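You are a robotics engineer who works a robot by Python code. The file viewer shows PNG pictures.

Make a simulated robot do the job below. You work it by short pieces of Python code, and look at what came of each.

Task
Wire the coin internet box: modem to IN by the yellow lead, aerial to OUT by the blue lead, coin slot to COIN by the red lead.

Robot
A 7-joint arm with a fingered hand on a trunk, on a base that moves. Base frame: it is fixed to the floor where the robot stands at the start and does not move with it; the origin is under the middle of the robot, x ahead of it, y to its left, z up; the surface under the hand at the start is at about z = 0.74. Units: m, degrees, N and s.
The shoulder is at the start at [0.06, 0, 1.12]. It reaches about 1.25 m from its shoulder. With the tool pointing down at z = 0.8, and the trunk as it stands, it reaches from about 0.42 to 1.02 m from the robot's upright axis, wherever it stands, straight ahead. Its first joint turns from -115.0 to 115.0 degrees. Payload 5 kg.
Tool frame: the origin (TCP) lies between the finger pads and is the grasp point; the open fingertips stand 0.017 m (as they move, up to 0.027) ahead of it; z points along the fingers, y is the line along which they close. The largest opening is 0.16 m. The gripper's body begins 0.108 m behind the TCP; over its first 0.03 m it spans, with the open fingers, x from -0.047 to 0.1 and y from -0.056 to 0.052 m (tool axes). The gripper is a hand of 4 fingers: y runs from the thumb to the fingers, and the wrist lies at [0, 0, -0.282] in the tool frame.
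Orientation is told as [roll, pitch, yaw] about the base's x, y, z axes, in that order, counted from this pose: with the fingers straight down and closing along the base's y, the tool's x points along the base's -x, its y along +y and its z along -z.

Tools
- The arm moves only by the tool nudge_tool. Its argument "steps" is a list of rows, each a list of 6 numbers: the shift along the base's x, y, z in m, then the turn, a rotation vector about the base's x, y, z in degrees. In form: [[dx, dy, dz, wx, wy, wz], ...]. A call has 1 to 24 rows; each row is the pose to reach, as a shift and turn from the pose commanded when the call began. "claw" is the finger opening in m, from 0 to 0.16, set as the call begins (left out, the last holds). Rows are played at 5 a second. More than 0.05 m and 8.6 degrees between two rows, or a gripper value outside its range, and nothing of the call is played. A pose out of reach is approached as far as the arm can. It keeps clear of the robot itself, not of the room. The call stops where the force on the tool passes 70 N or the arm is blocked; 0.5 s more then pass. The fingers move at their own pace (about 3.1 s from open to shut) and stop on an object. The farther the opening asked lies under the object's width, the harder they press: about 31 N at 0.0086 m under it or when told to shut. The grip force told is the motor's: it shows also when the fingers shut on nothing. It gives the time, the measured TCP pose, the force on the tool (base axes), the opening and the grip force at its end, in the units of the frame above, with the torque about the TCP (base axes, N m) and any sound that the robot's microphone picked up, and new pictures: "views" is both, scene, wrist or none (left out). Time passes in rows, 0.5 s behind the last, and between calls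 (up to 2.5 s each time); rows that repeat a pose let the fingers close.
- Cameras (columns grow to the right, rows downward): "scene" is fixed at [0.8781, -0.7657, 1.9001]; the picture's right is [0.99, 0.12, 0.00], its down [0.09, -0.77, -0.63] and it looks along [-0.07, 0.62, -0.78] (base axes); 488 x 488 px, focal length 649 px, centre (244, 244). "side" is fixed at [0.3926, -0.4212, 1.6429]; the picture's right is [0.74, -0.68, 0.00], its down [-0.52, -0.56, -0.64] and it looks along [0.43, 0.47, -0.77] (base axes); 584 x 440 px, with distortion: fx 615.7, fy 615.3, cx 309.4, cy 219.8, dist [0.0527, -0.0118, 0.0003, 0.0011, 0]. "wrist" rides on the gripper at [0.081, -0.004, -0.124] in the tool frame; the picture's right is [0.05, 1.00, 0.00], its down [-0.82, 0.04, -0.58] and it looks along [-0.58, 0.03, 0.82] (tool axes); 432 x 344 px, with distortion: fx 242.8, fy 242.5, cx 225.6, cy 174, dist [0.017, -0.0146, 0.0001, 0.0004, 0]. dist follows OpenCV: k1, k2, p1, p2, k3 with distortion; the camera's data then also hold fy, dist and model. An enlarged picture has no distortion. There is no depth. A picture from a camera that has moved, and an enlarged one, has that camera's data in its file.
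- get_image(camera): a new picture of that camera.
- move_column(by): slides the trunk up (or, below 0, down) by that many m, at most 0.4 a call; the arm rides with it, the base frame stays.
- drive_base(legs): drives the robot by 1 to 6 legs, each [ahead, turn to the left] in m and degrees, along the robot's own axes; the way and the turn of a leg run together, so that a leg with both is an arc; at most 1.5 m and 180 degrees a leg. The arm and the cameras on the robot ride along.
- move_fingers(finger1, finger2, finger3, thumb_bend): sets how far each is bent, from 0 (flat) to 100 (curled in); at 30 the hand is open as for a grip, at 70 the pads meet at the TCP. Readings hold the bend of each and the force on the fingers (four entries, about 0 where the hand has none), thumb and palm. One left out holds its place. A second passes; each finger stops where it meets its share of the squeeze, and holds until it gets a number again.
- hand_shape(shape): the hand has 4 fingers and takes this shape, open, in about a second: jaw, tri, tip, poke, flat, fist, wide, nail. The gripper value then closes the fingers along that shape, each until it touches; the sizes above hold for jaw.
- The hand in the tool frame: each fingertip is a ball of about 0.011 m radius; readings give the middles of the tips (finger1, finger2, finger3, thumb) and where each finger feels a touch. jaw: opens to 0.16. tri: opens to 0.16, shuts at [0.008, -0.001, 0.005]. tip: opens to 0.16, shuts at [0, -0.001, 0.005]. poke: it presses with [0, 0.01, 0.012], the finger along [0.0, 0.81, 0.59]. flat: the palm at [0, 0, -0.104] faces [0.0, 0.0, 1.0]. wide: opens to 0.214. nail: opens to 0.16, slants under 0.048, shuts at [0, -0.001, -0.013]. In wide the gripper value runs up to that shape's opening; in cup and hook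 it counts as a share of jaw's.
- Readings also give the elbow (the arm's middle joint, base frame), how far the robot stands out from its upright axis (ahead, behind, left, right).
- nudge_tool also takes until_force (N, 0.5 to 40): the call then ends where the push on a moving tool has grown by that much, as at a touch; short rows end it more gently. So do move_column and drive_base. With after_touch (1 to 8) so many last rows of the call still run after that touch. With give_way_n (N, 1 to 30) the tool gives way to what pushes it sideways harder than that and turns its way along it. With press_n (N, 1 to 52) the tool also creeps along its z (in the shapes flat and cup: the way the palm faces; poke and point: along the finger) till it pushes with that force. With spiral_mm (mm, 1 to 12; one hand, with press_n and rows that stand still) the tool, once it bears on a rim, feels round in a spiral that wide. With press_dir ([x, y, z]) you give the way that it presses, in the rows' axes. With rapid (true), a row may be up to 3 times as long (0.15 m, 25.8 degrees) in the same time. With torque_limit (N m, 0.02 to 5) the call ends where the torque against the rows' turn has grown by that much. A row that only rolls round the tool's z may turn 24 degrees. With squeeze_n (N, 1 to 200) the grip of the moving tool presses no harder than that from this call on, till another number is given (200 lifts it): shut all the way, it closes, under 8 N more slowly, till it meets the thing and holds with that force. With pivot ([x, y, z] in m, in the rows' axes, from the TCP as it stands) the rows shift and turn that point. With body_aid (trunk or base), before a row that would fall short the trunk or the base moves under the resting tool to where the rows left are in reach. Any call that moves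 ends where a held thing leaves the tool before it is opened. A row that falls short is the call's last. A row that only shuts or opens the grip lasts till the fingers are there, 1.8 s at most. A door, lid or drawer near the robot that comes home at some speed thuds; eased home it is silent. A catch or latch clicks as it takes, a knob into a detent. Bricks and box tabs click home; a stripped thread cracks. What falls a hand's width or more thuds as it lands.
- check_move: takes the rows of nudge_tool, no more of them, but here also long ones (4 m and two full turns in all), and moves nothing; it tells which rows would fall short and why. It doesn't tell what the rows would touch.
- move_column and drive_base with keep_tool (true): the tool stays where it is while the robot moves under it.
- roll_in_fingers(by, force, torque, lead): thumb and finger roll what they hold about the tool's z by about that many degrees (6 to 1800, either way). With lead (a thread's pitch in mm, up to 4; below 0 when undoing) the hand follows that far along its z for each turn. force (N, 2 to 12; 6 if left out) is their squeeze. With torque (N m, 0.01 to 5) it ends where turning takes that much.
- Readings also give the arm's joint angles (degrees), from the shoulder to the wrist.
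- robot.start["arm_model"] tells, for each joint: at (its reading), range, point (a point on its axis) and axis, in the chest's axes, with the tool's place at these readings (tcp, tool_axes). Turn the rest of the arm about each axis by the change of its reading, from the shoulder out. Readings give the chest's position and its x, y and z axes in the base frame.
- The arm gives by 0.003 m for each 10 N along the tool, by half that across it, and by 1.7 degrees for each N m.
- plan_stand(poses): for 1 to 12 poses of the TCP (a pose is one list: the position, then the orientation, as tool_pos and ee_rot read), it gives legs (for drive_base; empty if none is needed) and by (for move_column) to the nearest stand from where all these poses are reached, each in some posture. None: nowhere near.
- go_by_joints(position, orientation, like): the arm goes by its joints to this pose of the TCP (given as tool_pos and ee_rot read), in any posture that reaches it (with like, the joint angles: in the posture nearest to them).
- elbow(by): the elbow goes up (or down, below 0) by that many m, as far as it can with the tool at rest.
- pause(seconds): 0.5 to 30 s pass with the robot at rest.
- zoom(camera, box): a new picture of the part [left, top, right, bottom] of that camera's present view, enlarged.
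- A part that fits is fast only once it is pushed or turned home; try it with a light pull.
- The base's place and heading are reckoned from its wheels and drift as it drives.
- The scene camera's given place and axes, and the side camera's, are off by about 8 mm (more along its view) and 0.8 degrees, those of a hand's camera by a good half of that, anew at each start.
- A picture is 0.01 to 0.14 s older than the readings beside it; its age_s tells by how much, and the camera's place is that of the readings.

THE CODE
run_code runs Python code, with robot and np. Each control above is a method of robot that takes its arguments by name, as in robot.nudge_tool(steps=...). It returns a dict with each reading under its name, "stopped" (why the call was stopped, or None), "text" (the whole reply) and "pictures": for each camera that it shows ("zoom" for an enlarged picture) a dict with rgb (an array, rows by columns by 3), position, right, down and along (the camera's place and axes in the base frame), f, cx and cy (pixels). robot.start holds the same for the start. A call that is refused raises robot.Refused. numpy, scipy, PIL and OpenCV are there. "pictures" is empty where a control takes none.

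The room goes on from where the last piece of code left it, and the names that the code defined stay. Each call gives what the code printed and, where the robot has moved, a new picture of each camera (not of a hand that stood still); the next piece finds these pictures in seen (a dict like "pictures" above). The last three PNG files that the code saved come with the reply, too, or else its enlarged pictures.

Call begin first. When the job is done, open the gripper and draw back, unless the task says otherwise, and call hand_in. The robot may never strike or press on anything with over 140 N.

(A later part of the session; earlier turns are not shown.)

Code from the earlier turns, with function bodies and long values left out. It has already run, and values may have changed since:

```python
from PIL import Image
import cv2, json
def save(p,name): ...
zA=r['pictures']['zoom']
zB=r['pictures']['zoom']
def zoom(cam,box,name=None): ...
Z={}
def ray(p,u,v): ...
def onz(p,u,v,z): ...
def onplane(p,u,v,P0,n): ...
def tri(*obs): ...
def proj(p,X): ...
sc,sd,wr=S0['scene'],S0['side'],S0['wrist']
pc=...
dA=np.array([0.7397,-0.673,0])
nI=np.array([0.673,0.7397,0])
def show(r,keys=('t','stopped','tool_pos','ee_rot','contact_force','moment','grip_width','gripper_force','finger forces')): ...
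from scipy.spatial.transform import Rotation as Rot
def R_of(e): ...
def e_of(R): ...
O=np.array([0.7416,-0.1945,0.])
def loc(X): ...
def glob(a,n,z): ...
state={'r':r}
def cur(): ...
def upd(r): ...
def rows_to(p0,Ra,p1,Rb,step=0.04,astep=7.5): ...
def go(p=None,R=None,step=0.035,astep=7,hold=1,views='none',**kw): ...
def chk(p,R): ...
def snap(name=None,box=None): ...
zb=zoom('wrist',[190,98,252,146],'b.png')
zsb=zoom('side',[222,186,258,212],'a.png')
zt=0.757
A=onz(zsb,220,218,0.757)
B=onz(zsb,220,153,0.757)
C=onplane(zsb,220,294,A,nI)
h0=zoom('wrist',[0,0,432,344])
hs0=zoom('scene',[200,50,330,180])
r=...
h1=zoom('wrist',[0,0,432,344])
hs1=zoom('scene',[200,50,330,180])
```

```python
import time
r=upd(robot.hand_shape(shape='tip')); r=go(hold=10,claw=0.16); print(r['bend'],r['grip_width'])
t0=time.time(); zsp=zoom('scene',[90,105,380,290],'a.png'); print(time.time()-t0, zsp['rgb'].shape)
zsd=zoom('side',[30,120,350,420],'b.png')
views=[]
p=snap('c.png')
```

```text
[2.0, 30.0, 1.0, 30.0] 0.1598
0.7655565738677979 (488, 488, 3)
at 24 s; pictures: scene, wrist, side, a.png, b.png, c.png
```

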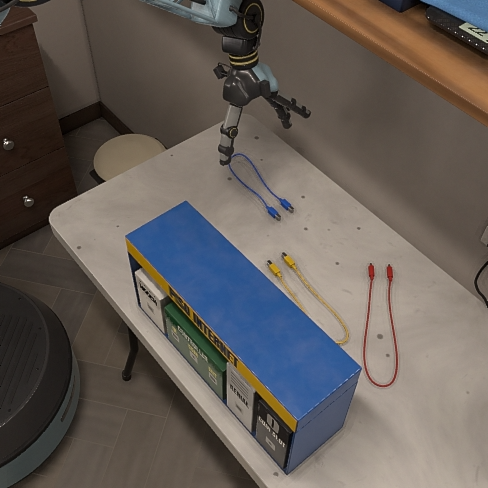

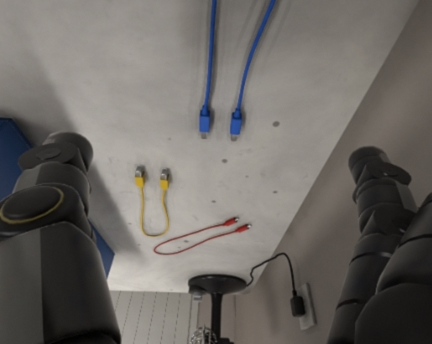

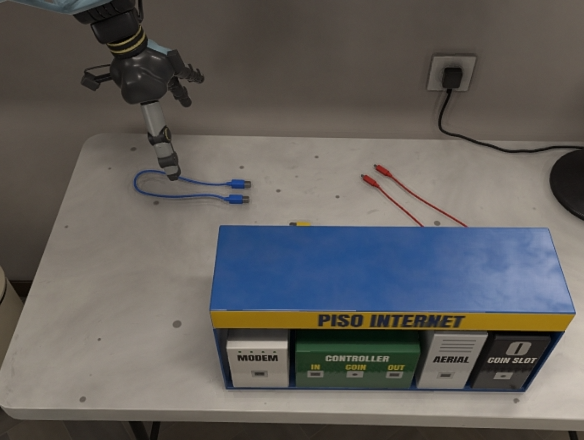

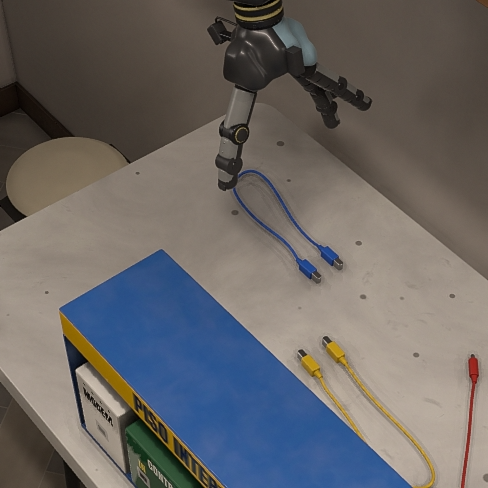

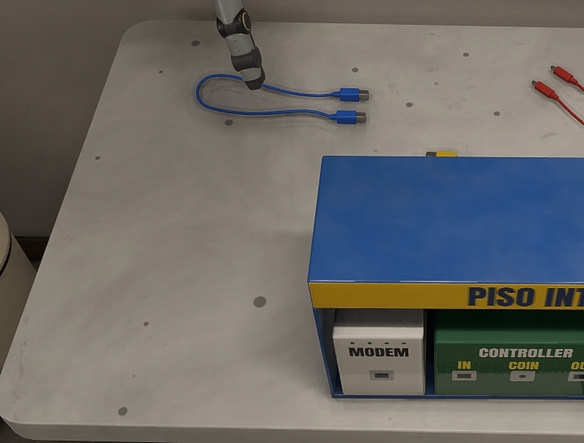

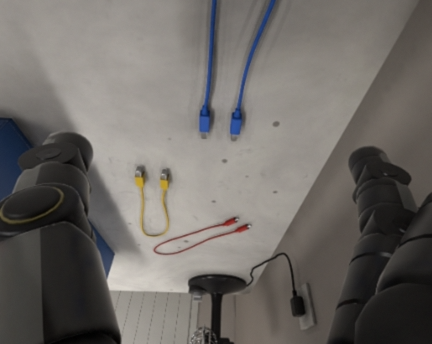

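```python
AM=robot.start['arm_model']
def fk(q,chest_p,chest_ax):
    T=np.eye(4); pts=[]
    for i in range(7):
        p=np.array(AM['point'][i]);ax=np.array(AM['axis'][i]);ax=ax/np.linalg.norm(ax)
        pts.append((T@np.r_[p,1])[:3])
        Rr=Rot.from_rotvec(ax*np.radians(q[i]-AM['at'][i])).as_matrix();M=np.eye(4);M[:3,:3]=Rr;M[:3,3]=p-Rr@p
        T=T@M
    C=np.array(chest_ax).T
    tcp=(T@np.r_[AM['tcp'],1])[:3]; Rt=T[:3,:3]@np.array(AM['tool_axes']).T
    return np.array(pts)@C.T+chest_p, C@tcp+chest_p, C@Rt
OBS={'box':([-0.235,-0.005,0.74],[0.235,0.145,0.98]),'table':([-0.59,-0.06,0.69],[1.0,0.6,0.742]),'wall':([-2,0.62,0],[2,1,3]),'shelf':([-1.0,0.26,1.36],[1,0.7,1.7]),'fan':([0.33,0.3,0.74],[0.65,0.6,1.3])}
def locs(X): X=np.atleast_2d(X)-O; return np.c_[X@dA,X@nI,X[:,2]]
def clear(pts,rad):
    L=locs(pts);out={}
    for k,(lo,hi) in OBS.items():
        d=np.maximum(np.array(lo)-L,L-np.array(hi)); dd=np.linalg.norm(np.maximum(d,0),axis=1)+np.minimum(d.max(1),0)
        out[k]=round(float((dd-rad).min()),3)
    return out
def hand_pts(op=0.02):
    P=[];Rr=[]
    def seg(a,b,r,n=6):
        for s in np.linspace(0,1,n): P.append(np.array(a)*(1-s)+np.array(b)*s);Rr.append(r)
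    h=op/2+0.011
    seg([0,h,0.006],[0,0.045+h*0.4,-0.035],0.011);seg([0,0.045+h*0.4,-0.035],[0,0.04,-0.1],0.014)
    seg([0,-h-0.002,0.004],[0,-0.04-h*0.4,-0.035],0.011);seg([0,-0.04-h*0.4,-0.035],[0,-0.04,-0.1],0.015)
    for x in(0.03,-0.03): seg([x,0.123,-0.013],[x,0.04,-0.1],0.011)
    for x in(-0.025,0.025):
        for y in(-0.031,0.027): seg([x,y,-0.13],[x*0.6,y*0.6,-0.19],0.025,3)
    seg([0.081,-0.004,-0.124],[0.095,-0.004,-0.145],0.02,2)
    seg([0,0,-0.2],[0,0,-0.282],0.05,3)
    return np.array(P),np.array(Rr)
def hand_clear(p,R,op=0.02):
    P,Rr=hand_pts(op); return clear(P@R.T+p,Rr)
def arm_clear(r=None,q=None):
    r=r or state['r']; pts,tcp,Rt=fk(r['joint angles'] if q is None else q,np.array(r['chest position']),r['chest axes'])
    P=np.array([pts[1]*(1-s)+pts[3]*s for s in np.linspace(0,1,8)]+[pts[3]*(1-s)+pts[5]*s for s in np.linspace(0,1,10)])
    return clear(P,0.065)
r=state['r']; pts,tcp,Rt=fk(r['joint angles'],np.array(r['chest position']),r['chest axes']); print(tcp,r['tool_pos'],e_of(Rt),pts[3],r['elbow'],arm_clear())
poses=[((-0.40,0.33,0.90),(0,10,-42)),((-0.42,0.36,0.88),(0,15,0)),((-0.42,0.33,0.88),(0,5,45)),((-0.42,0.30,0.88),(0,-20,45)),((-0.42,0.30,0.9),(15,10,90)),((-0.44,0.32,0.9),(-15,20,30)),((-0.42,0.34,0.9),(0,15,-80)),((-0.46,0.26,0.9),(0,15,-120))]
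for l,e in poses:
    print(hand_clear(glob(*l),R_of(e),0.16), chk(glob(*l),R_of(e))[:60].replace('\n',' '))
```

```text
[0.7847 0.3292 0.8996] [0.7848, 0.3283, 0.8997] [  0.0272 -15.0969 -42.0027] [0.4511 0.102  1.4168] [0.4519, 0.102, 1.4155] {'box': 0.283, 'table': 0.365, 'wall': 0.139, 'shelf': 0.016, 'fan': 0.659}
{'box': 0.174, 'table': 0.141, 'wall': 0.156, 'shelf': 0.132, 'fan': 0.631} every row is in reach fingertips at the last pose, as now be
{'box': 0.18, 'table': 0.121, 'wall': 0.136, 'shelf': 0.158, 'fan': 0.646} every row is in reach fingertips at the last pose, as now be
{'box': 0.191, 'table': 0.121, 'wall': 0.215, 'shelf': 0.149, 'fan': 0.646} every row is in reach fingertips at the last pose, as now be
{'box': 0.155, 'table': 0.121, 'wall': 0.279, 'shelf': 0.172, 'fan': 0.646} every row is in reach fingertips at the last pose, as now be
{'box': 0.165, 'table': 0.119, 'wall': 0.186, 'shelf': 0.142, 'fan': 0.653} every row is in reach fingertips at the last pose, as now be
{'box': 0.182, 'table': 0.119, 'wall': 0.139, 'shelf': 0.154, 'fan': 0.67} every row is in reach fingertips at the last pose, as now be
{'box': 0.187, 'table': 0.141, 'wall': 0.156, 'shelf': 0.138, 'fan': 0.638} every row is in reach fingertips at the last pose, as now be
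{'box': 0.136, 'table': 0.141, 'wall': 0.288, 'shelf': 0.151, 'fan': 0.654} every row is in reach fingertips at the last pose, as now be
at 24 s; pictures: scene, wrist, side
```

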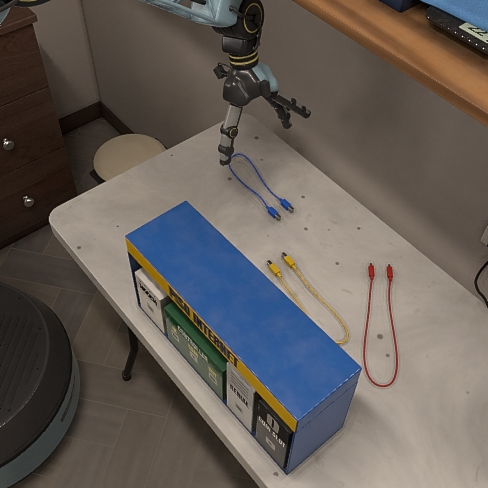

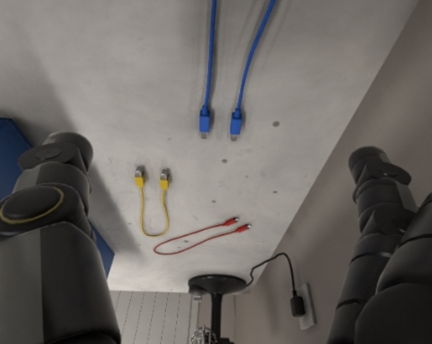

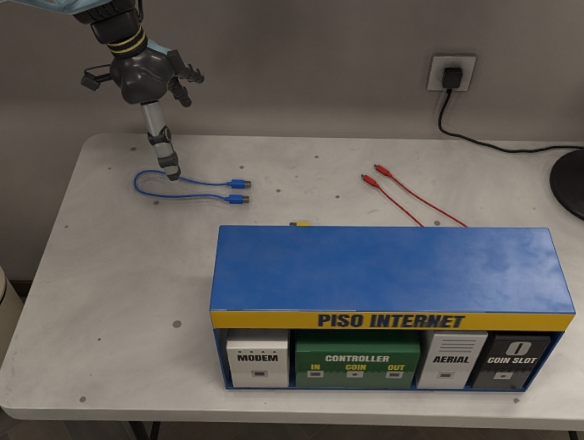

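```python
r=upd(robot.move_column(by=-0.15,keep_tool=True)); print(r['stopped'],r['tool_pos'],r['elbow'],arm_clear())
order=[6,7,6,0,1,5,2,3,4]
done=set()
for i in order:
    l,e=poses[i]; l=(l[0],l[1]-0.02,l[2]-0.01)
    r=go(glob(*l),R_of(e),hold=3)
    if r['stopped']: break
    if i not in done: snap(); done.add(i)
    print(i,r['tool_pos'],r['ee_rot'],r['joint angles'],arm_clear()['shelf'])
ims=[np.asarray(v['rgb']) for v in views]
while len(ims)<9: ims.append(np.zeros_like(ims[0]))
Image.fromarray(np.vstack([np.hstack(ims[i*3:i*3+3]) for i in range(3)])).save('a.png')
```

```text
None [0.7856, 0.3283, 0.8987] [0.4105, 0.0807, 1.3231] {'box': 0.257, 'table': 0.281, 'wall': 0.139, 'shelf': 0.062, 'fan': 0.658}
6 [0.6459, 0.3257, 0.8926] [-0.2, 15.0, -80.1] [7.9, 31.1, 41.4, 100.8, -7.5, 50.3, 22.9] 0.102
7 [0.5629, 0.2922, 0.8886] [0.2, 15.1, -120.0] [2.0, 15.0, 32.0, 120.6, -0.4, 33.6, 58.6] 0.15
6 [0.6476, 0.3243, 0.8912] [-0.1, 14.8, -80.4] [7.7, 31.2, 41.1, 100.8, -7.6, 50.2, 23.1] 0.101
0 [0.652, 0.3047, 0.8879] [-0.1, 10.1, -41.7] [8.9, 36.5, 46.3, 94.9, -17.9, 62.3, -7.6] 0.093
1 [0.6616, 0.3392, 0.8702] [0.0, 14.9, 0.1] [4.6, 48.1, 52.6, 83.4, -27.3, 77.5, -40.1] 0.102
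5 [0.6174, 0.326, 0.8908] [-14.8, 20.1, 30.0] [-3.3, 46.6, 52.8, 85.6, -40.9, 92.0, -59.5] 0.088
2 [0.6394, 0.3151, 0.871] [-0.1, 4.7, 45.3] [12.1, 45.2, 62.6, 96.4, -42.1, 70.7, -73.3] 0.106
3 [0.619, 0.2943, 0.868] [0.2, -19.7, 44.5] [25.2, 30.6, 62.5, 118.3, -42.1, 33.0, -72.5] 0.163
4 [0.6202, 0.2961, 0.8895] [14.9, 9.9, 90.3] [10.9, 50.4, 65.5, 89.3, -38.9, 87.6, -118.3] 0.102
at 48 s; pictures: scene, wrist, side, a.png
```

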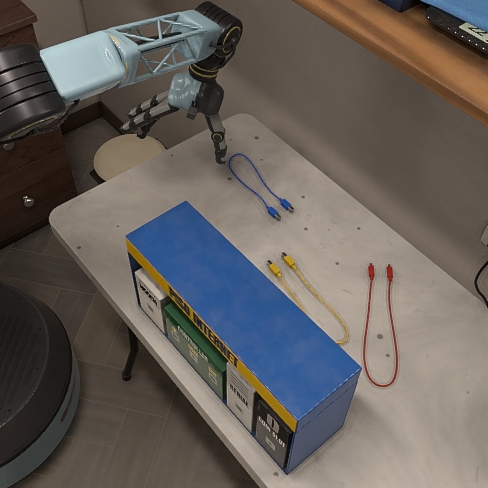

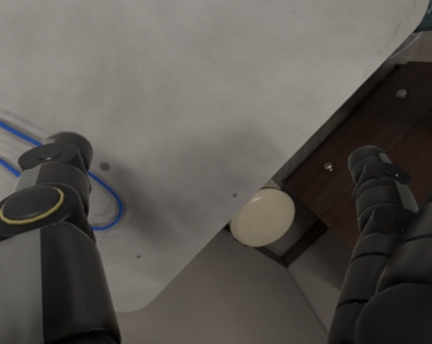

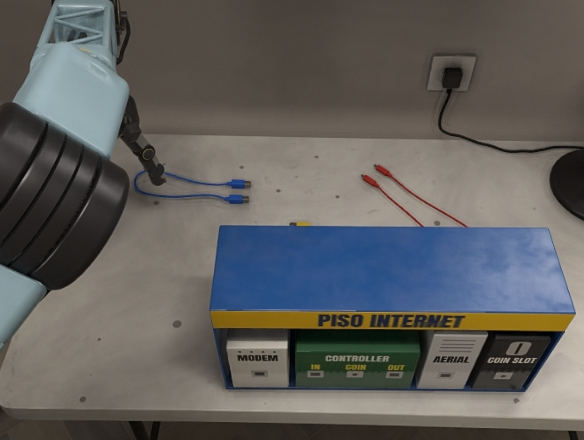

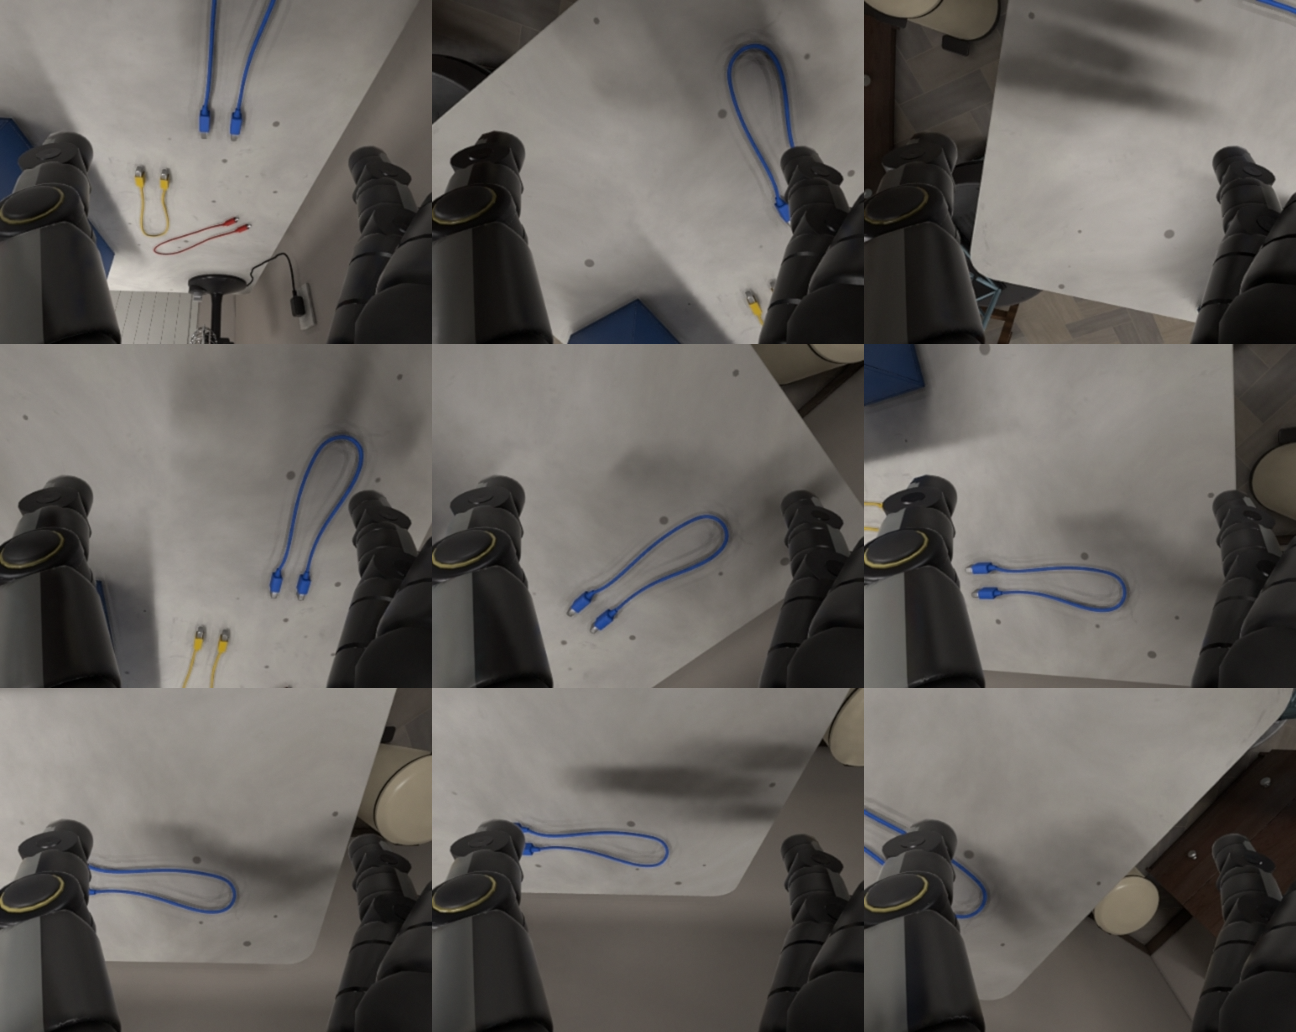

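```python
from scipy.optimize import least_squares
from scipy import ndimage as ndi
spots_px=[(133,149),(156,202),(241,163),(281,191),(268,163),(317,157),(338,197),(110,168),(66,227),(177,324),(100,339),(82,399),(516,400),(437,223)]
SP=np.array([onz(sd,u,v,0.742) for u,v in spots_px])
def blob(img,uv,win=8):
    g=np.asarray(img).astype(float).mean(2);H,W=g.shape
    u,v=int(round(uv[0])),int(round(uv[1]))
    m=win+9
    if u<6 or v<6 or u>W-7 or v>H-7: return None
    gp=np.pad(g,m,mode='edge'); sub=gp[v:v+2*m+1,u:u+2*m+1]
    bg=ndi.median_filter(sub,15); d=(bg-sub)/bg; ds=ndi.gaussian_filter(d,0.8)
    c=ds[9:-9,9:-9]; j,i=np.unravel_index(c.argmax(),c.shape); j+=9;i+=9
    if ds[j,i]<0.07 or bg[j,i]<70: return None
    lab,_=ndi.label(ds>ds[j,i]*0.4); mk=lab==lab[j,i]
    if mk.sum()>130: return None
    rgbp=np.pad(np.asarray(img).astype(float),((m,m),(m,m),(0,0)),mode='edge')[v:v+2*m+1,u:u+2*m+1]
    col=rgbp[mk].mean(0)
    if col.max()-col.min()>22 or ds[j,i]>0.5: return None
    w=np.clip(ds-ds[j,i]*0.3,0,None)*ndi.binary_dilation(mk); yy,xx=np.mgrid[:w.shape[0],:w.shape[1]]
    return np.array([(w*xx).sum()/w.sum()-m+u,(w*yy).sum()/w.sum()-m+v])
def corr(p,x):
    # x: 3 shift (camera axes), 3 rotvec (camera axes)
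    C=np.c_[p['right'],p['down'],p['along']]; U,_,Vt=np.linalg.svd(C); C=U@Vt
    C2=C@Rot.from_rotvec(x[3:6]).as_matrix(); q=dict(p); q['position']=np.array(p['position'])+C@x[:3]; q['right'],q['down'],q['along']=C2.T
    return q
allv=[('scene',sc),('side',sd),('wrist',wr)]+[('wrist',v) for v in views]
CAL={'scene':np.zeros(6),'side':np.zeros(6),'wrist':np.zeros(6)}
def detect(win):
    obs=[]
    for vi,(c,p) in enumerate(allv):
        q=corr(p,CAL[c])
        for si,X in enumerate(SP):
            if (X-q['position'])@q['along']<0.05: continue
            d=X-q['position']
            if abs(d@q['right']/(d@q['along']))>1.1 or abs(d@q['down']/(d@q['along']))>0.9: continue
            b=blob(p['rgb'],proj(q,X),win)
            if b is not None: obs.append((vi,si,b))
    return obs
def solve(obs):
    global SP
    def res(x):
        cal={'scene':x[0:6],'side':x[6:12],'wrist':x[12:18]};S=np.c_[x[19:].reshape(-1,2),np.full(len(SP),x[18])]
        qs=[corr(p,cal[c]) for c,p in allv]
        rr=[(proj(qs[vi],S[si])-b)/0.3 for vi,si,b in obs]
        pr=np.r_[x[0:3]/0.008,x[3:6]/0.014,x[6:9]/0.008,x[9:12]/0.014,x[12:15]/0.004,x[15:18]/0.008]
        return np.r_[np.concatenate(rr),pr,(S[:,:2]-SP[:,:2]).ravel()/0.05]
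    x0=np.r_[CAL['scene'],CAL['side'],CAL['wrist'],SP[0,2],SP[:,:2].ravel()]
    s=least_squares(res,x0,loss='soft_l1',x_scale=0.001); x=s.x
    CAL.update(scene=x[0:6],side=x[6:12],wrist=x[12:18]); SP=np.c_[x[19:].reshape(-1,2),np.full(len(SP),x[18])]
    e=s.fun[:2*len(obs)].reshape(-1,2)*0.3
    cov=np.linalg.inv(s.jac.T@s.jac)
    return e,np.sqrt(np.diag(cov))[:19]
for win in (9,5,3):
    obs=detect(win); e,sg=solve(obs); n=np.linalg.norm(e,axis=1)
    obs=[o for o,k in zip(obs,n) if k<2.0]; e,sg=solve(obs)
    print(len(obs),np.sqrt((e**2).mean()),SP[0,2])
for c in CAL: print(c,CAL[c][:3]*1000,np.degrees(CAL[c][3:]))
print(sg*1000)
for vi in range(len(allv)):
    ee=np.array([k for o,k in zip(obs,e) if o[0]==vi]); print(vi,len(ee),ee.mean(0),ee.std(0))
```

```text
40 0.16060067531395547 0.735238111136871
64 0.32491664267938447 0.7382079354364522
74 0.3432048386255363 0.7383686630681053
scene [ 1.5318  3.1548 14.813 ] [-0.2353  0.5321 -0.955 ]
side [ 5.3535 -1.7337 -0.0726] [-0.4112  0.5799 -0.2692]
wrist [3.0496 1.4321 2.4925] [-0.073  -0.1849 -0.0623]
[5.2084 4.0237 3.0908 2.586  3.3303 1.5214 3.2503 3.2475 1.9984 2.6581 2.5689 1.2534 0.3425 0.4292 0.5164 0.9634 0.9301 1.2823 0.5178]
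0 9 [0.0009 0.0005] [0.0567 0.0617]
1 12 [-0.     -0.0071] [0.0868 0.1171]
2 10 [-0.0179  0.0415] [0.1022 0.1275]
3 5 [0.0036 0.2108] [0.1082 0.0359]
4 4 [-0.7104  0.2864] [0.3093 0.2511]
5 4 [0.1915 0.0752] [0.1473 0.1666]
6 6 [ 0.757  -0.3935] [0.1532 0.174 ]
7 5 [ 0.1085 -0.0333] [0.4798 0.1358]
8 6 [-0.0957  0.113 ] [0.2418 0.6105]
9 4 [-0.1477 -0.2316] [0.1978 0.341 ]
10 6 [-0.2214 -0.3542] [0.198  0.2931]
11 3 [0.2907 0.6222] [0.0751 0.3272]
at 48 s; pictures: none, as the robot has not moved
```

```python
def C_(p,c): return corr(p,CAL[c])
k=584/480
P1={}
for n,((u,v),o) in pc.items():
    P1[n],e=tri((C_(Z[n],'side'),u*k,v*443/360),(C_(o[0],'scene'),o[1],o[2])); print(n,P1[n],loc(P1[n]),e)
scC,sdC=C_(sc,'scene'),C_(sd,'side')
for n,a,b in [('top FL',(126,237),(210,311)),('top BL',(186,201),(219,225)),('top BR',(362,368),(548,228)),('top FR',(298,421),(576,316)),('bot FR',(288,474),(526,391))]:
    X,e=tri((scC,*a),(sdC,*b)); print(n,loc(X),e)
zA_=C_(zA,'side')
for n,(u,v) in {'banner top':(150,81),'banner bot':(150,135),'modem top':(140,202),'ctrl top':(330,210),'modem bot':(140,325)}.items():
    print(n,loc(onplane(zA_,u,v,P1['IN'],nI)))
zB_=C_(zB,'side')
for n,(u,v) in {'aerial top':(280,154),'slot top':(480,166)}.items():
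    print(n,loc(onplane(zB_,u,v,P1['IN'],nI)))
print('table edge',loc(onz(zA_,150,400,0.738)),loc(onz(zB_,300,415,0.738)))
for n,(u,v) in {'yel1':(275,269),'yel2':(290,262),'yel loop':(343,344),'red1':(371,270),'red2':(390,271),'red loop':(383,386),'blue1':(288,205),'blue2':(274,213),'blue loop':(235,153)}.items():
    X=onz(scC,u,v,0.746); print(n,X,loc(X))
def plen(pts): Q=np.array([onz(scC,u,v,0.742) for u,v in pts]); return np.linalg.norm(np.diff(Q,axis=0),axis=1).sum()
print('blue',plen([(288,205),(270,191),(258,175),(250,161),(241,154),(233,154),(229,161),(233,172),(245,186),(260,197),(274,213)]))
print('yel',plen([(275,269),(290,294),(305,315),(325,338),(338,345),(346,342),(347,333),(338,316),(322,301),(305,283),(290,262)]))
print('red',plen([(371,270),(369,305),(365,340),(365,365),(372,382),(383,387),(394,380),(397,362),(394,335),(389,300),(390,271)]))
```

```text
modem [ 0.6253 -0.081   0.7975] [-0.1624  0.0057  0.7975] [0.0006, 0.0006]
IN [ 0.6865 -0.1367  0.794 ] [-0.0797  0.0056  0.794 ] [0.0005, 0.0005]
COIN [ 0.7281 -0.1769  0.7975] [-0.0218  0.0039  0.7975] [0.0001, 0.0001]
OUT [ 0.7713 -0.2156  0.7976] [0.0362 0.0044 0.7976] [0.0007, 0.0007]
aerial [ 0.8263 -0.2674  0.7987] [0.1117 0.0031 0.7987] [0.0004, 0.0004]
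slot [ 0.8885 -0.3242  0.7974] [0.1959 0.003  0.7974] [0.0005, 0.0005]
top FL [-0.2164  0.009   0.9678] [0.0002, 0.0002]
top BL [-0.2166  0.1466  0.9699] [0.0008, 0.0008]
top BR [0.2438 0.1422 0.972 ] [0.0004, 0.0004]
top FR [0.2429 0.0036 0.9706] [0.0021, 0.0021]
bot FR [0.2437 0.0048 0.7454] [0.0014, 0.0014]
banner top [-0.1511  0.0056  0.9717]
banner bot [-0.1532  0.0056  0.93  ]
modem top [-0.1603  0.0056  0.8733]
ctrl top [-0.0792  0.0056  0.866 ]
modem bot [-0.1667  0.0056  0.7514]
aerial top [0.1114 0.0056 0.9152]
slot top [0.196  0.0056 0.9052]
table edge [-0.1613 -0.0255  0.738 ] [ 0.15   -0.0316  0.738 ]
yel1 [0.8599 0.0882 0.746 ] [-0.1028  0.2888  0.746 ]
yel2 [0.8909 0.1119 0.746 ] [-0.0958  0.3271  0.746 ]
yel loop [ 1.0135 -0.0792  0.746 ] [0.1235 0.2683 0.746 ]
red1 [1.0686 0.1148 0.746 ] [0.0338 0.4489 0.746 ]
red2 [1.11   0.1178 0.746 ] [0.0623 0.479  0.746 ]
red loop [ 1.0928 -0.1612  0.746 ] [0.2374 0.261  0.746 ]
blue1 [0.8723 0.28   0.746 ] [-0.2226  0.4389  0.746 ]
blue2 [0.8419 0.2502 0.746 ] [-0.225   0.3964  0.746 ]
blue loop [0.7243 0.4377 0.746 ] [-0.4382  0.456   0.746 ]
blue 0.4623442467983645
yel 0.47939264409763876
red 0.5902896074920714
at 48 s; pictures: none, as the robot has not moved
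```

```python
OBS['box']=([-0.22,0.0,0.74],[0.247,0.148,0.974]); OBS['table']=([-0.59,-0.04,0.69],[1.0,0.6,0.738])
r=go(glob(-0.42,0.15,1.0),R_of([0,0,0])); print(r['stopped'],arm_clear())
pt=glob(-0.30,-0.12,1.10); Rt=R_of([0,-10,-70]); print(chk(pt,Rt),hand_clear(pt,Rt,0.16))
r=go(glob(-0.40,0.0,1.10),R_of([0,0,-35])); print(r['stopped'],arm_clear())
r=go(pt,Rt,hold=3); print(r['stopped'],arm_clear(),r['joint angles'])
V1=snap(); Image.fromarray(cv2.resize(np.asarray(V1['rgb'])[::-1,::-1],None,fx=2,fy=2,interpolation=cv2.INTER_CUBIC)).save('a.png')
```

```text
None {'box': 0.305, 'table': 0.298, 'wall': 0.406, 'shelf': 0.069, 'fan': 0.701}
would fall short: row 3, 4 (row 3: the arm would meet the robot's body; short by 0.015 m and 3.0 degrees; the last pose is in reach with the trunk moved by 0.05 m; with body_aid the robot looks for a place from which the rows are in reach)
fingertips at the last pose, as now bent (base frame): [[0.544, -0.009, 1.108], [0.525, -0.051, 1.092], [0.566, -0.064, 1.119], [0.353, -0.114, 1.096]] {'box': 0.121, 'table': 0.345, 'wall': 0.605, 'shelf': 0.307, 'fan': 0.626}
None {'box': 0.38, 'table': 0.298, 'wall': 0.554, 'shelf': 0.194, 'fan': 0.727}
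None {'box': 0.376, 'table': 0.298, 'wall': 0.568, 'shelf': 0.208, 'fan': 0.726} [-25.8, -13.1, -13.8, 118.8, -4.2, 73.7, -37.6]
at 57 s; pictures: scene, wrist, side, a.png
```

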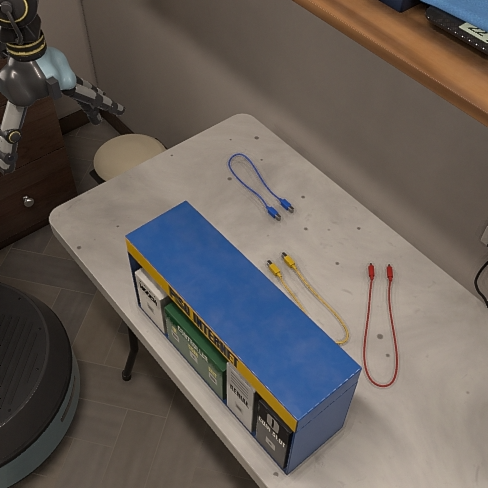

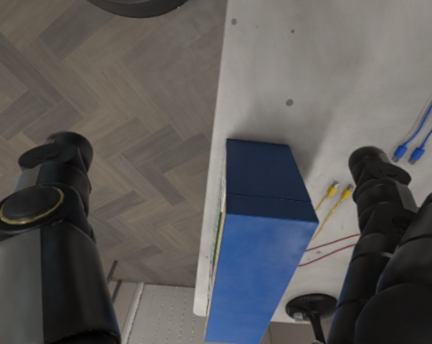

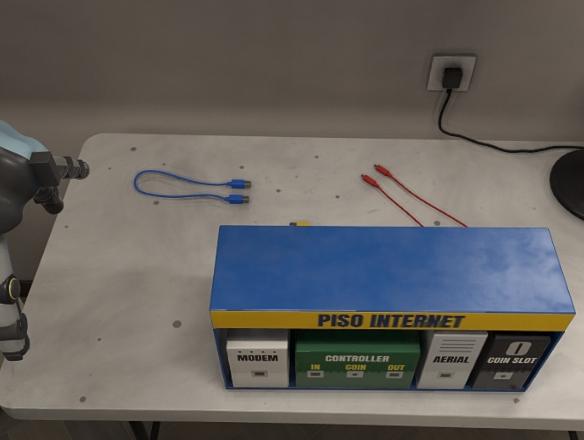

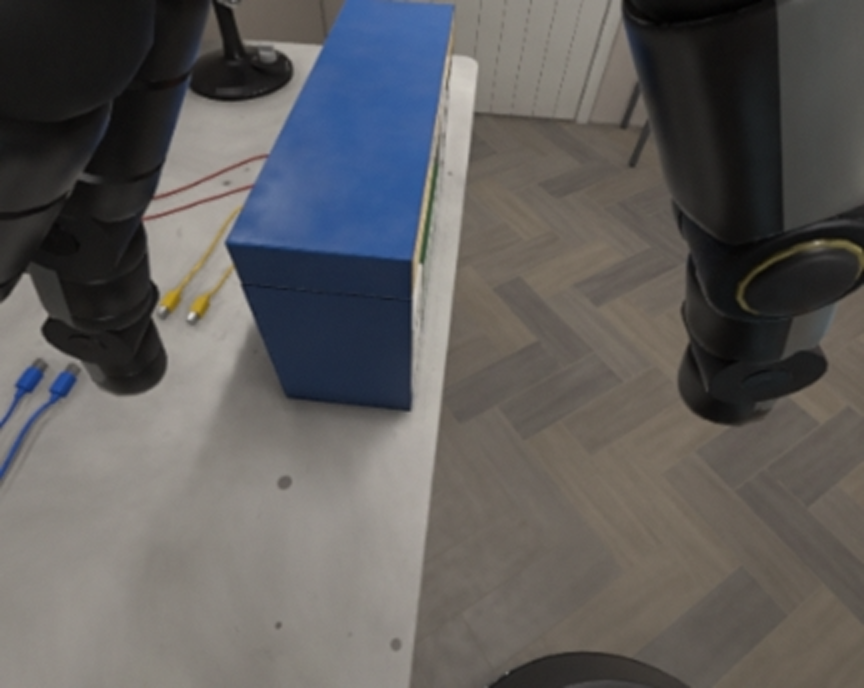

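```python
q=C_(V1,'wrist')
for n,(u,v) in {'leg':(632,165),'leg2':(622,125),'door':(580,122),'door2':(478,112)}.items(): print(n,loc(onz(q,432-u/2,344-v/2,0)))
print('table R',loc(onz(q,432-477/2,344-58/2,0.738)),'edge',loc(onz(q,432-412/2,344-680/2,0.738)),loc(onz(q,432-452/2,344-280/2,0.738)),'fan',loc(onz(q,432-240/2,344-78/2,0.75)))
r=upd(robot.move_column(by=0.15,keep_tool=True)); print(r['stopped'],r['tool_pos'])
pt=np.array([0.48,-0.2,1.12]); Rt=R_of([0,-15,-110]); print(chk(pt,Rt),hand_clear(pt,Rt,0.16))
r=go(pt,Rt,hold=3); print(r['stopped'],arm_clear(),r['joint angles'])
V2=snap(); Image.fromarray(cv2.resize(np.asarray(V2['rgb'])[::-1,::-1],None,fx=2,fy=2,interpolation=cv2.INTER_CUBIC)).save('a.png')
```

```text
leg [ 1.4496 -0.7518  0.    ]
leg2 [ 1.7634 -0.7531  0.    ]
door [ 1.7647 -0.5618  0.    ]
door2 [ 1.7915 -0.0873  0.    ]
table R [ 0.643  -0.0355  0.738 ] edge [-0.4568 -0.0206  0.738 ] [-0.0097 -0.0243  0.738 ] fan [0.4665 0.423  0.75  ]
None [0.4451, 0.057, 1.0981]
every row is in reach
fingertips at the last pose, as now bent (base frame): [[0.608, -0.211, 1.127], [0.565, -0.232, 1.114], [0.589, -0.266, 1.143], [0.393, -0.17, 1.117]] {'box': 0.172, 'table': 0.38, 'wall': 0.662, 'shelf': 0.323, 'fan': 0.57}
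None {'box': 0.367, 'table': 0.407, 'wall': 0.666, 'shelf': 0.306, 'fan': 0.624} [-7.5, 2.3, -24.4, 122.2, -16.4, 57.9, 12.1]
at 64 s; pictures: scene, wrist, side, a.png
```

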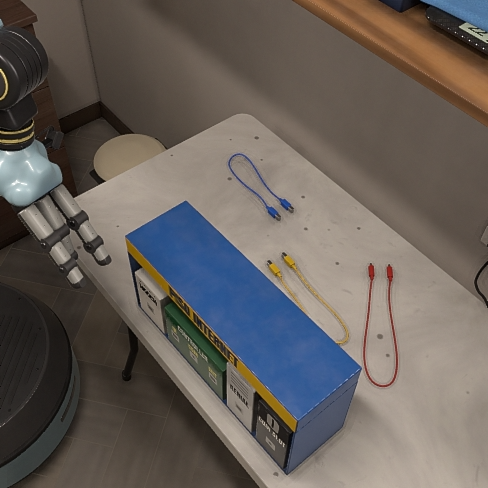

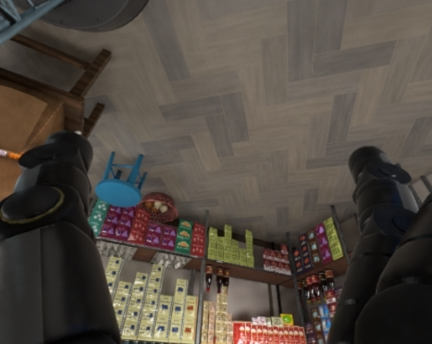

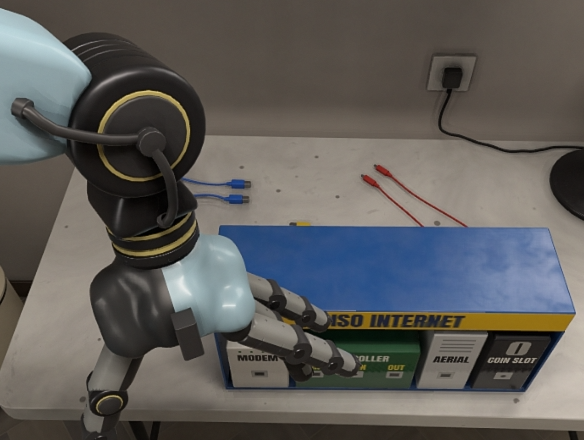

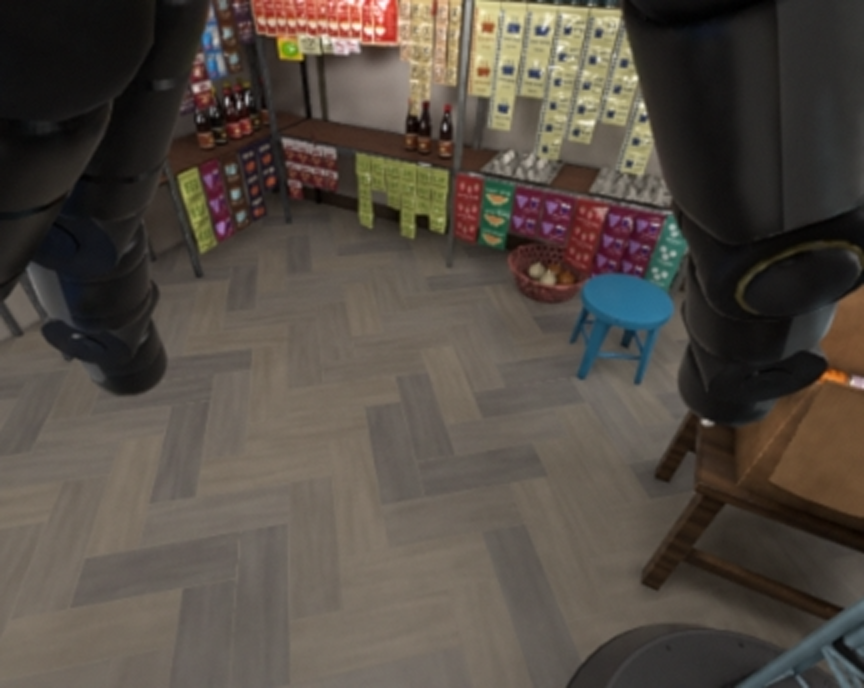

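```python
q=C_(V2,'wrist')
for n,(u,v) in {'bench leg':(650,585),'bench leg2':(663,478),'stool':(583,377)}.items(): X=onz(q,432-u/2,344-v/2,0); print(n,X,loc(X))
print('table leg',loc(onz(scC,126,378,0)))
up=np.array([0,0,1.])
def grasp_R(t,y,theta,skew=3.4):
    # t: plug tip direction, y: pinch axis (thumb->finger); returns tool rotation
    t=t/np.linalg.norm(t); y=y-t*(y@t); y/=np.linalg.norm(y)
    w=np.cross(y,t)   # 'down' side of the plug
    th=np.radians(theta); z=np.sin(th)*t+np.cos(th)*w; x=np.cross(y,z)
    return np.c_[x,y,z]@Rot.from_euler('x',-skew,degrees=True).as_matrix()
Rg=grasp_R(np.array([1.,0,0]),np.array([0,1.,0]),42); print(e_of(Rg)); 
for f in ([0,0.0186,0.006],[0,-0.022,0.004],[0.03,0.123,-0.013],[-0.03,0.123,-0.013]): print(Rg@np.array(f))
Rins=grasp_R(nI,up,42); print(e_of(Rins))
def pose(p,R): return [float(x) for x in np.r_[p,e_of(R)]]
ins=[pose(P1[n]-nI*0.02,Rins) for n in ('modem','IN','OUT','aerial')]
pick=pose(glob(-0.09,0.327,0.755),grasp_R(-dA,-nI,42))
print(robot.plan_stand(poses=ins+[pick])['text'])
print(robot.plan_stand(poses=ins)['text'])
```

```text
bench leg [-0.2195 -0.4277  0.    ] [-0.554  -0.8193  0.    ]
bench leg2 [-0.4588 -0.6767  0.    ] [-0.5634 -1.1646  0.    ]
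stool [-0.4677 -1.1176  0.    ] [-0.2733 -1.4967  0.    ]
table leg [-0.4686  0.0354  0.    ]
[  3.4 -42.    0. ]
[ 0.0033  0.0189 -0.0036]
[ 0.0035 -0.0217 -0.0039]
[-0.0359  0.122  -0.005 ]
[0.0087 0.122  0.0351]
[93.4     0.      5.7032]
legs: [[0.0, -33.7], [0.2704, 0.0], [0.0, 33.7]]
by: 0.0
legs: [[0.0, -33.7], [0.2704, 0.0], [0.0, 33.7]]
by: 0.0
at 64 s; pictures: scene, wrist, side
```

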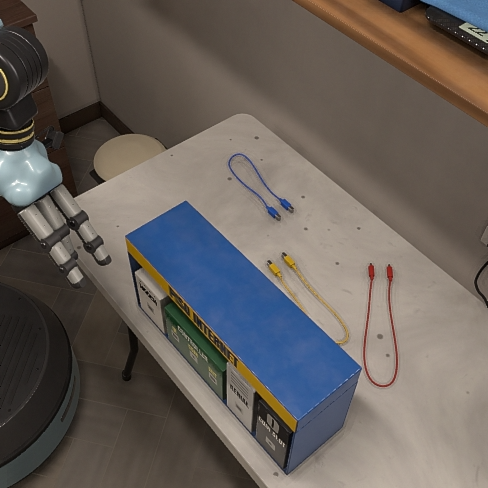

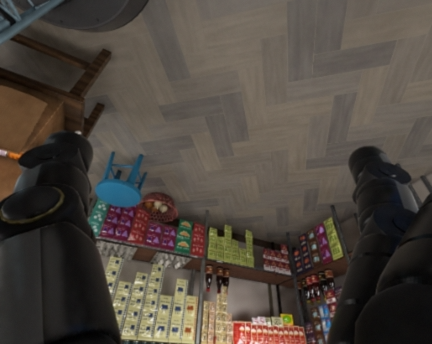

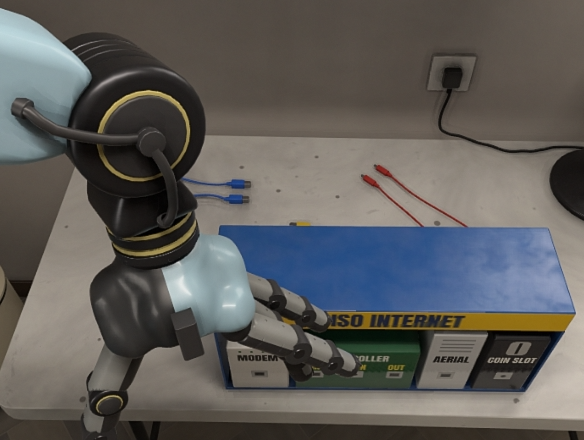

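```python
RNG=np.array(AM['range'])
def ik(p,R,chest_p,chest_ax,q0,wq=0.002):
    def f(q):
        pts,t,Rt=fk(q,chest_p,chest_ax)
        return np.r_[(t-p)*100,Rot.from_matrix(Rt@R.T).as_rotvec()*30,(q-q0)*wq]
    s=least_squares(f,np.clip(q0,RNG[:,0]+1,RNG[:,1]-1),bounds=(RNG[:,0],RNG[:,1]))
    return s.x,np.linalg.norm(s.fun[:6])
def chest_at(a,n,z,hd):
    return glob(a,n,z),Rot.from_euler('z',hd,degrees=True).as_matrix().T
tests={'pickY':(glob(-0.09,0.327,0.755),grasp_R(-dA,-nI,42)),'mid':(glob(-0.2,-0.05,1.15),grasp_R(nI,-dA,42)),'pre':(glob(-0.16,-0.12,0.9),grasp_R(nI,up-dA,42)),'modem':(P1['modem']-nI*0.02,Rins),'aerial':(P1['aerial']-nI*0.02,Rins),'park':(glob(-0.35,0.2,0.755),grasp_R(nI,-dA,42)),'coin':(P1['COIN']-nI*0.02,grasp_R(nI,-dA,42))}
for st in [(0.0,-0.55,1.12,47.7),(0.2,-0.58,1.12,47.7),(0.2,-0.65,1.12,47.7),(0.3,-0.6,1.12,60)]:
    cp,ca=chest_at(*st); q=np.array([0,50,0,80,0,40,0.]); print(st)
    for n,(p,R) in tests.items():
        q,e=ik(p,R,cp,ca,np.r_[q[:2],0,q[3:]]); pts,_,_=fk(q,cp,ca); print('  ',n,np.round(q),round(e,2),'elbow',np.round(loc(pts[3]),2),min(arm_clear({'chest position':cp,'chest axes':ca},q).values()))
```

```text
(0.0, -0.55, 1.12, 47.7)
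   pickY [  -5.   71.  -23.   66. -113.  -75.  -43.] 0.0 elbow [-0.03 -0.    1.24] 0.05
   mid [-20. -14.  14. 142. -51.  21. -13.] 0.0 elbow [ 0.02 -0.57  1.61] 0.388
   pre [  77.   87.   66.  147.   26.  -17. -155.] 12.77 elbow [ 0.48 -0.34  1.13] 0.1
   modem [ 101.  128.   47.  135.   18.   -0. -163.] 0.0 elbow [ 0.37 -0.53  0.79] 0.103
   aerial [ 104.   99.   50.  121.   24.   36. -150.] 0.0 elbow [ 0.48 -0.57  1.01] 0.106
   park [   0.   64.   43.  110.   50.  -53. -140.] 0.0 elbow [-0.03 -0.03  1.31] 0.016
   coin [  55.   68.   57.  147.   29.  -60. -155.] 4.5 elbow [ 0.36 -0.19  1.29] 0.09
(0.2, -0.58, 1.12, 47.7)
   pickY [ -18.   75.  -25.   57. -105.  -71.  -31.] 0.0 elbow [ 0.06 -0.05  1.21] 0.032
   mid [-40.   5.  14. 123. -61.  37.   8.] 0.0 elbow [ 0.13 -0.46  1.61] 0.388
   pre [-70.  40. -27. 147.  -2. -61. -13.] 5.2 elbow [-0.12 -0.38  1.48] 0.212
   modem [ -28.   73.   -2.  129.  -23. -115.   -7.] 0.0 elbow [-0.03 -0.09  1.22] 0.082
   aerial [   7.   75.  -11.  131.  -65. -115.  -18.] 0.0 elbow [ 0.27 -0.03  1.21] 0.061
   park [-65.  66. -31.  84. -44.   7.  10.] 0.0 elbow [-0.22 -0.3   1.29] 0.041
   coin [ -13.   44.   21.  142. -146.   52.   79.] 0.0 elbow [ 0.1  -0.16  1.45] 0.142
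(0.2, -0.65, 1.12, 47.7)
   pickY [-16.  90. -46.  28. -88. -82. -16.] 0.0 elbow [ 0.09 -0.1   1.09] -0.02
   mid [-39.  10.   9. 118. -60.  34.   2.] 0.0 elbow [ 0.11 -0.49  1.6 ] 0.388
   pre [-46.  37. -11. 147.  -7. -65. -25.] 0.12 elbow [-0.03 -0.35  1.5 ] 0.248
   modem [ -22.   71.   -1.  123.  -27. -106.   -6.] 0.0 elbow [ 0.02 -0.14  1.24] 0.103
   aerial [   1.   74.  -15.  124.  -57. -115.   -6.] 0.0 elbow [ 0.22 -0.1   1.22] 0.091
   park [-54.  68. -21.  74. -47.  13.   4.] 0.0 elbow [-0.18 -0.3   1.27] 0.036
   coin [  -3.   46.   28.  135. -144.   49.   67.] 0.0 elbow [ 0.16 -0.21  1.44] 0.142
(0.3, -0.6, 1.12, 60)
   pickY [-12.  82. -34.  46. -97. -74. -22.] 0.0 elbow [ 0.1  -0.08  1.16] 0.012
   mid [-38.  14.   8. 112. -58.  41.   7.] 0.0 elbow [ 0.16 -0.44  1.59] 0.388
   pre [-57.  38. -20. 144.   7. -60. -19.] 0.0 elbow [-0.03 -0.41  1.49] 0.249
   modem [ -30.   72.   -6.  123.   -8. -108.    4.] 0.0 elbow [-0.03 -0.18  1.24] 0.103
   aerial [   9.   74.   -7.  131.  -52. -115.  -15.] 0.0 elbow [ 0.26 -0.05  1.21] 0.07
   park [-47.  70. -20.  68. -41.  20.   1.] 0.0 elbow [-0.12 -0.28  1.25] 0.029
   coin [  -8.   45.   23.  133. -134.   49.   73.] 0.0 elbow [ 0.14 -0.19  1.45] 0.142
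at 64 s; pictures: none, as the robot has not moved
```

```python
tests['pickB']=(glob(-0.225,0.396,0.755),grasp_R(dA,nI,42)); tR=np.array([0,1.,0]); tests['pickR']=(glob(0.034,0.449,0.755),grasp_R(tR,np.cross(up,tR),42)); tests['slot']=(P1['slot']-nI*0.02,grasp_R(nI,-dA,42))
for st in [(-0.365,-0.42,1.12,0),(-0.365,-0.42,1.25,0)]:
    cp,ca=chest_at(*st); print(st)
    for n,(p,R) in tests.items():
        best=None
        for q5 in(-120,-60,0,60,120):
          for q7 in(-120,0,120):
            q,e=ik(p,R,cp,ca,np.array([0,50,0,90,q5,60,q7.__float__()]),wq=np.array([0,0,0.004,0,0.0001,0,0.0001]))
            sc_=e*100+abs(q[2])*0.1+(q[5]<0)*1
            if best is None or sc_<best[0]: best=(sc_,q,e)
            if e<0.01 and abs(q[2])<5: break
          if best[0]<1.6: break
        _,q,e=best; pts,_,_=fk(q,cp,ca); print('  ',n,np.round(q),round(e,2),'elbow',np.round(loc(pts[3]),2),arm_clear({'chest position':cp,'chest axes':ca},q))
r=go(np.array([0.47,0.12,1.15]),R_of([0,0,0])); print(r['stopped'],r['joint angles'])
r=upd(robot.drive_base(legs=[[0,-53],[0.32,0],[0,53]])); print(r['text'])
```

```text
(-0.365, -0.42, 1.12, 0)
   pickY [ -18.   69.   -0.   67. -145.  -75.  -50.] 0.0 elbow [-0.08  0.04  1.26] {'box': 0.064, 'table': 0.161, 'wall': 0.211, 'shelf': 0.162, 'fan': 0.167}
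   mid [ 81.  64. 135. 147. 125. -53. 122.] 3.54 elbow [ 0.04 -0.63  1.37] {'box': 0.354, 'table': 0.446, 'wall': 0.765, 'shelf': 0.405, 'fan': 0.649}
   pre [ 27.  37.  -2. 147.  63.  61. 143.] 1.39 elbow [ 0.   -0.3   1.49] {'box': 0.242, 'table': 0.327, 'wall': 0.85, 'shelf': 0.49, 'fan': 0.614}
   modem [  17.   72.    0.  124. -112.  -88.  -14.] 0.0 elbow [ 0.12 -0.17  1.24] {'box': 0.122, 'table': 0.103, 'wall': 0.723, 'shelf': 0.381, 'fan': 0.449}
   aerial [  27.   75.   -0.   89. -121. -102.   14.] 0.0 elbow [ 0.15 -0.25  1.21] {'box': 0.152, 'table': 0.106, 'wall': 0.76, 'shelf': 0.467, 'fan': 0.44}
   park [-50.  47.  -0. 139.  -3. -48. -87.] 0.0 elbow [-0.33  0.02  1.43] {'box': 0.048, 'table': 0.161, 'wall': 0.539, 'shelf': 0.179, 'fan': 0.657}
   coin [ 13.  41.   0. 144. -61. -44. -93.] 0.0 elbow [-0.01 -0.21  1.47] {'box': 0.142, 'table': 0.25, 'wall': 0.759, 'shelf': 0.4, 'fan': 0.54}
   pickB [-55.  62.  -0.  82. -56.  54.  48.] 0.0 elbow [-0.38  0.08  1.31] {'box': 0.183, 'table': 0.161, 'wall': 0.176, 'shelf': 0.104, 'fan': 0.663}
   pickR [ -13.   71.    0.   61. -127.  -56.  -23.] 0.0 elbow [-0.04  0.02  1.24] {'box': 0.044, 'table': 0.161, 'wall': 0.234, 'shelf': 0.187, 'fan': 0.092}
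   slot [ 24.  46.   0. 118. -96. -41. -61.] 0.0 elbow [ 0.05 -0.26  1.44] {'box': 0.143, 'table': 0.25, 'wall': 0.76, 'shelf': 0.441, 'fan': 0.454}
(-0.365, -0.42, 1.25, 0)
   pickY [ -18.   81.   -0.   57. -145.  -72.  -52.] 0.0 elbow [-0.07  0.05  1.28] {'box': 0.073, 'table': 0.161, 'wall': 0.211, 'shelf': 0.141, 'fan': 0.167}
   mid [ 34.  -7.  36. 147.  60.  40. 172.] 9.64 elbow [-0.35 -0.36  1.75] {'box': 0.404, 'table': 0.55, 'wall': 0.706, 'shelf': 0.346, 'fan': 0.571}
   pre [  30.   57.    0.  143. -106.  -54.  -54.] 0.0 elbow [ 0.11 -0.28  1.48] {'box': 0.249, 'table': 0.336, 'wall': 0.838, 'shelf': 0.478, 'fan': 0.578}
   modem [  17.   87.    0.  110. -112.  -87.  -16.] 0.0 elbow [ 0.13 -0.16  1.23] {'box': 0.12, 'table': 0.103, 'wall': 0.717, 'shelf': 0.376, 'fan': 0.439}
   aerial [  27.   89.   -0.   75. -121. -102.   13.] 0.0 elbow [ 0.16 -0.25  1.21] {'box': 0.152, 'table': 0.106, 'wall': 0.76, 'shelf': 0.464, 'fan': 0.44}
   park [-50.  65.   0. 130.  -3. -57. -87.] 0.0 elbow [-0.34  0.09  1.42] {'box': 0.048, 'table': 0.161, 'wall': 0.464, 'shelf': 0.104, 'fan': 0.638}
   coin [  13.   60.   -0.  137.  -52.  -51. -106.] 0.0 elbow [ 0.08 -0.16  1.46] {'box': 0.142, 'table': 0.25, 'wall': 0.714, 'shelf': 0.354, 'fan': 0.479}
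   pickB [-55.  75.  -0.  75. -59.  51.  53.] 0.0 elbow [-0.38  0.11  1.34] {'box': 0.193, 'table': 0.161, 'wall': 0.176, 'shelf': 0.071, 'fan': 0.663}
   pickR [ -13.   84.    0.   51. -125.  -54.  -26.] 0.0 elbow [-0.03  0.03  1.26] {'box': 0.052, 'table': 0.161, 'wall': 0.234, 'shelf': 0.17, 'fan': 0.092}
   slot [ 24.  61.   0. 112. -86. -41. -75.] 0.0 elbow [ 0.11 -0.24  1.46] {'box': 0.143, 'table': 0.25, 'wall': 0.76, 'shelf': 0.425, 'fan': 0.454}
None [-27.6, -4.9, -10.9, 124.0, -0.7, 60.7, -72.6]
t: 74.4
tool_pos: [0.657, -0.1182, 1.1521]
ee_rot: [0.3, 0.0, 1.5]
contact_force: [0.0, -0.5, -0.4]
moment: [-0.01, -0.01, 0.03]
grip_width: 0.1598
gripper_force: 0.0
shape: tip
bend: [2.0, 30.0, 1.0, 30.0]
finger forces: [0.0, 0.0, 0.0, 0.0, 0.1, 0.1]
fingertips: [[0.0302, 0.1239, -0.0144], [-0.0001, 0.0907, 0.0073], [-0.0301, 0.1251, -0.0149], [-0.0003, -0.0923, 0.0041]]
joint angles: [-27.7, -4.9, -10.8, 124.0, -0.8, 60.7, -72.9]
elbow: [0.2558, -0.2565, 1.6212]
trunk travel left (down, up): [-0.475, 0.515]
robot x, y, heading: [0.1927, -0.2533, 1.1]
stands out: [0.528, 0.31, 0.35, 0.35]
chest position: [0.1922, -0.2496, 1.1197]
chest axes: [[0.9998, 0.0216, 0.0], [-0.0216, 0.9998, -0.0003], [-0.0001, 0.0003, 1.0]]
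at 74 s; pictures: scene, wrist, side
```

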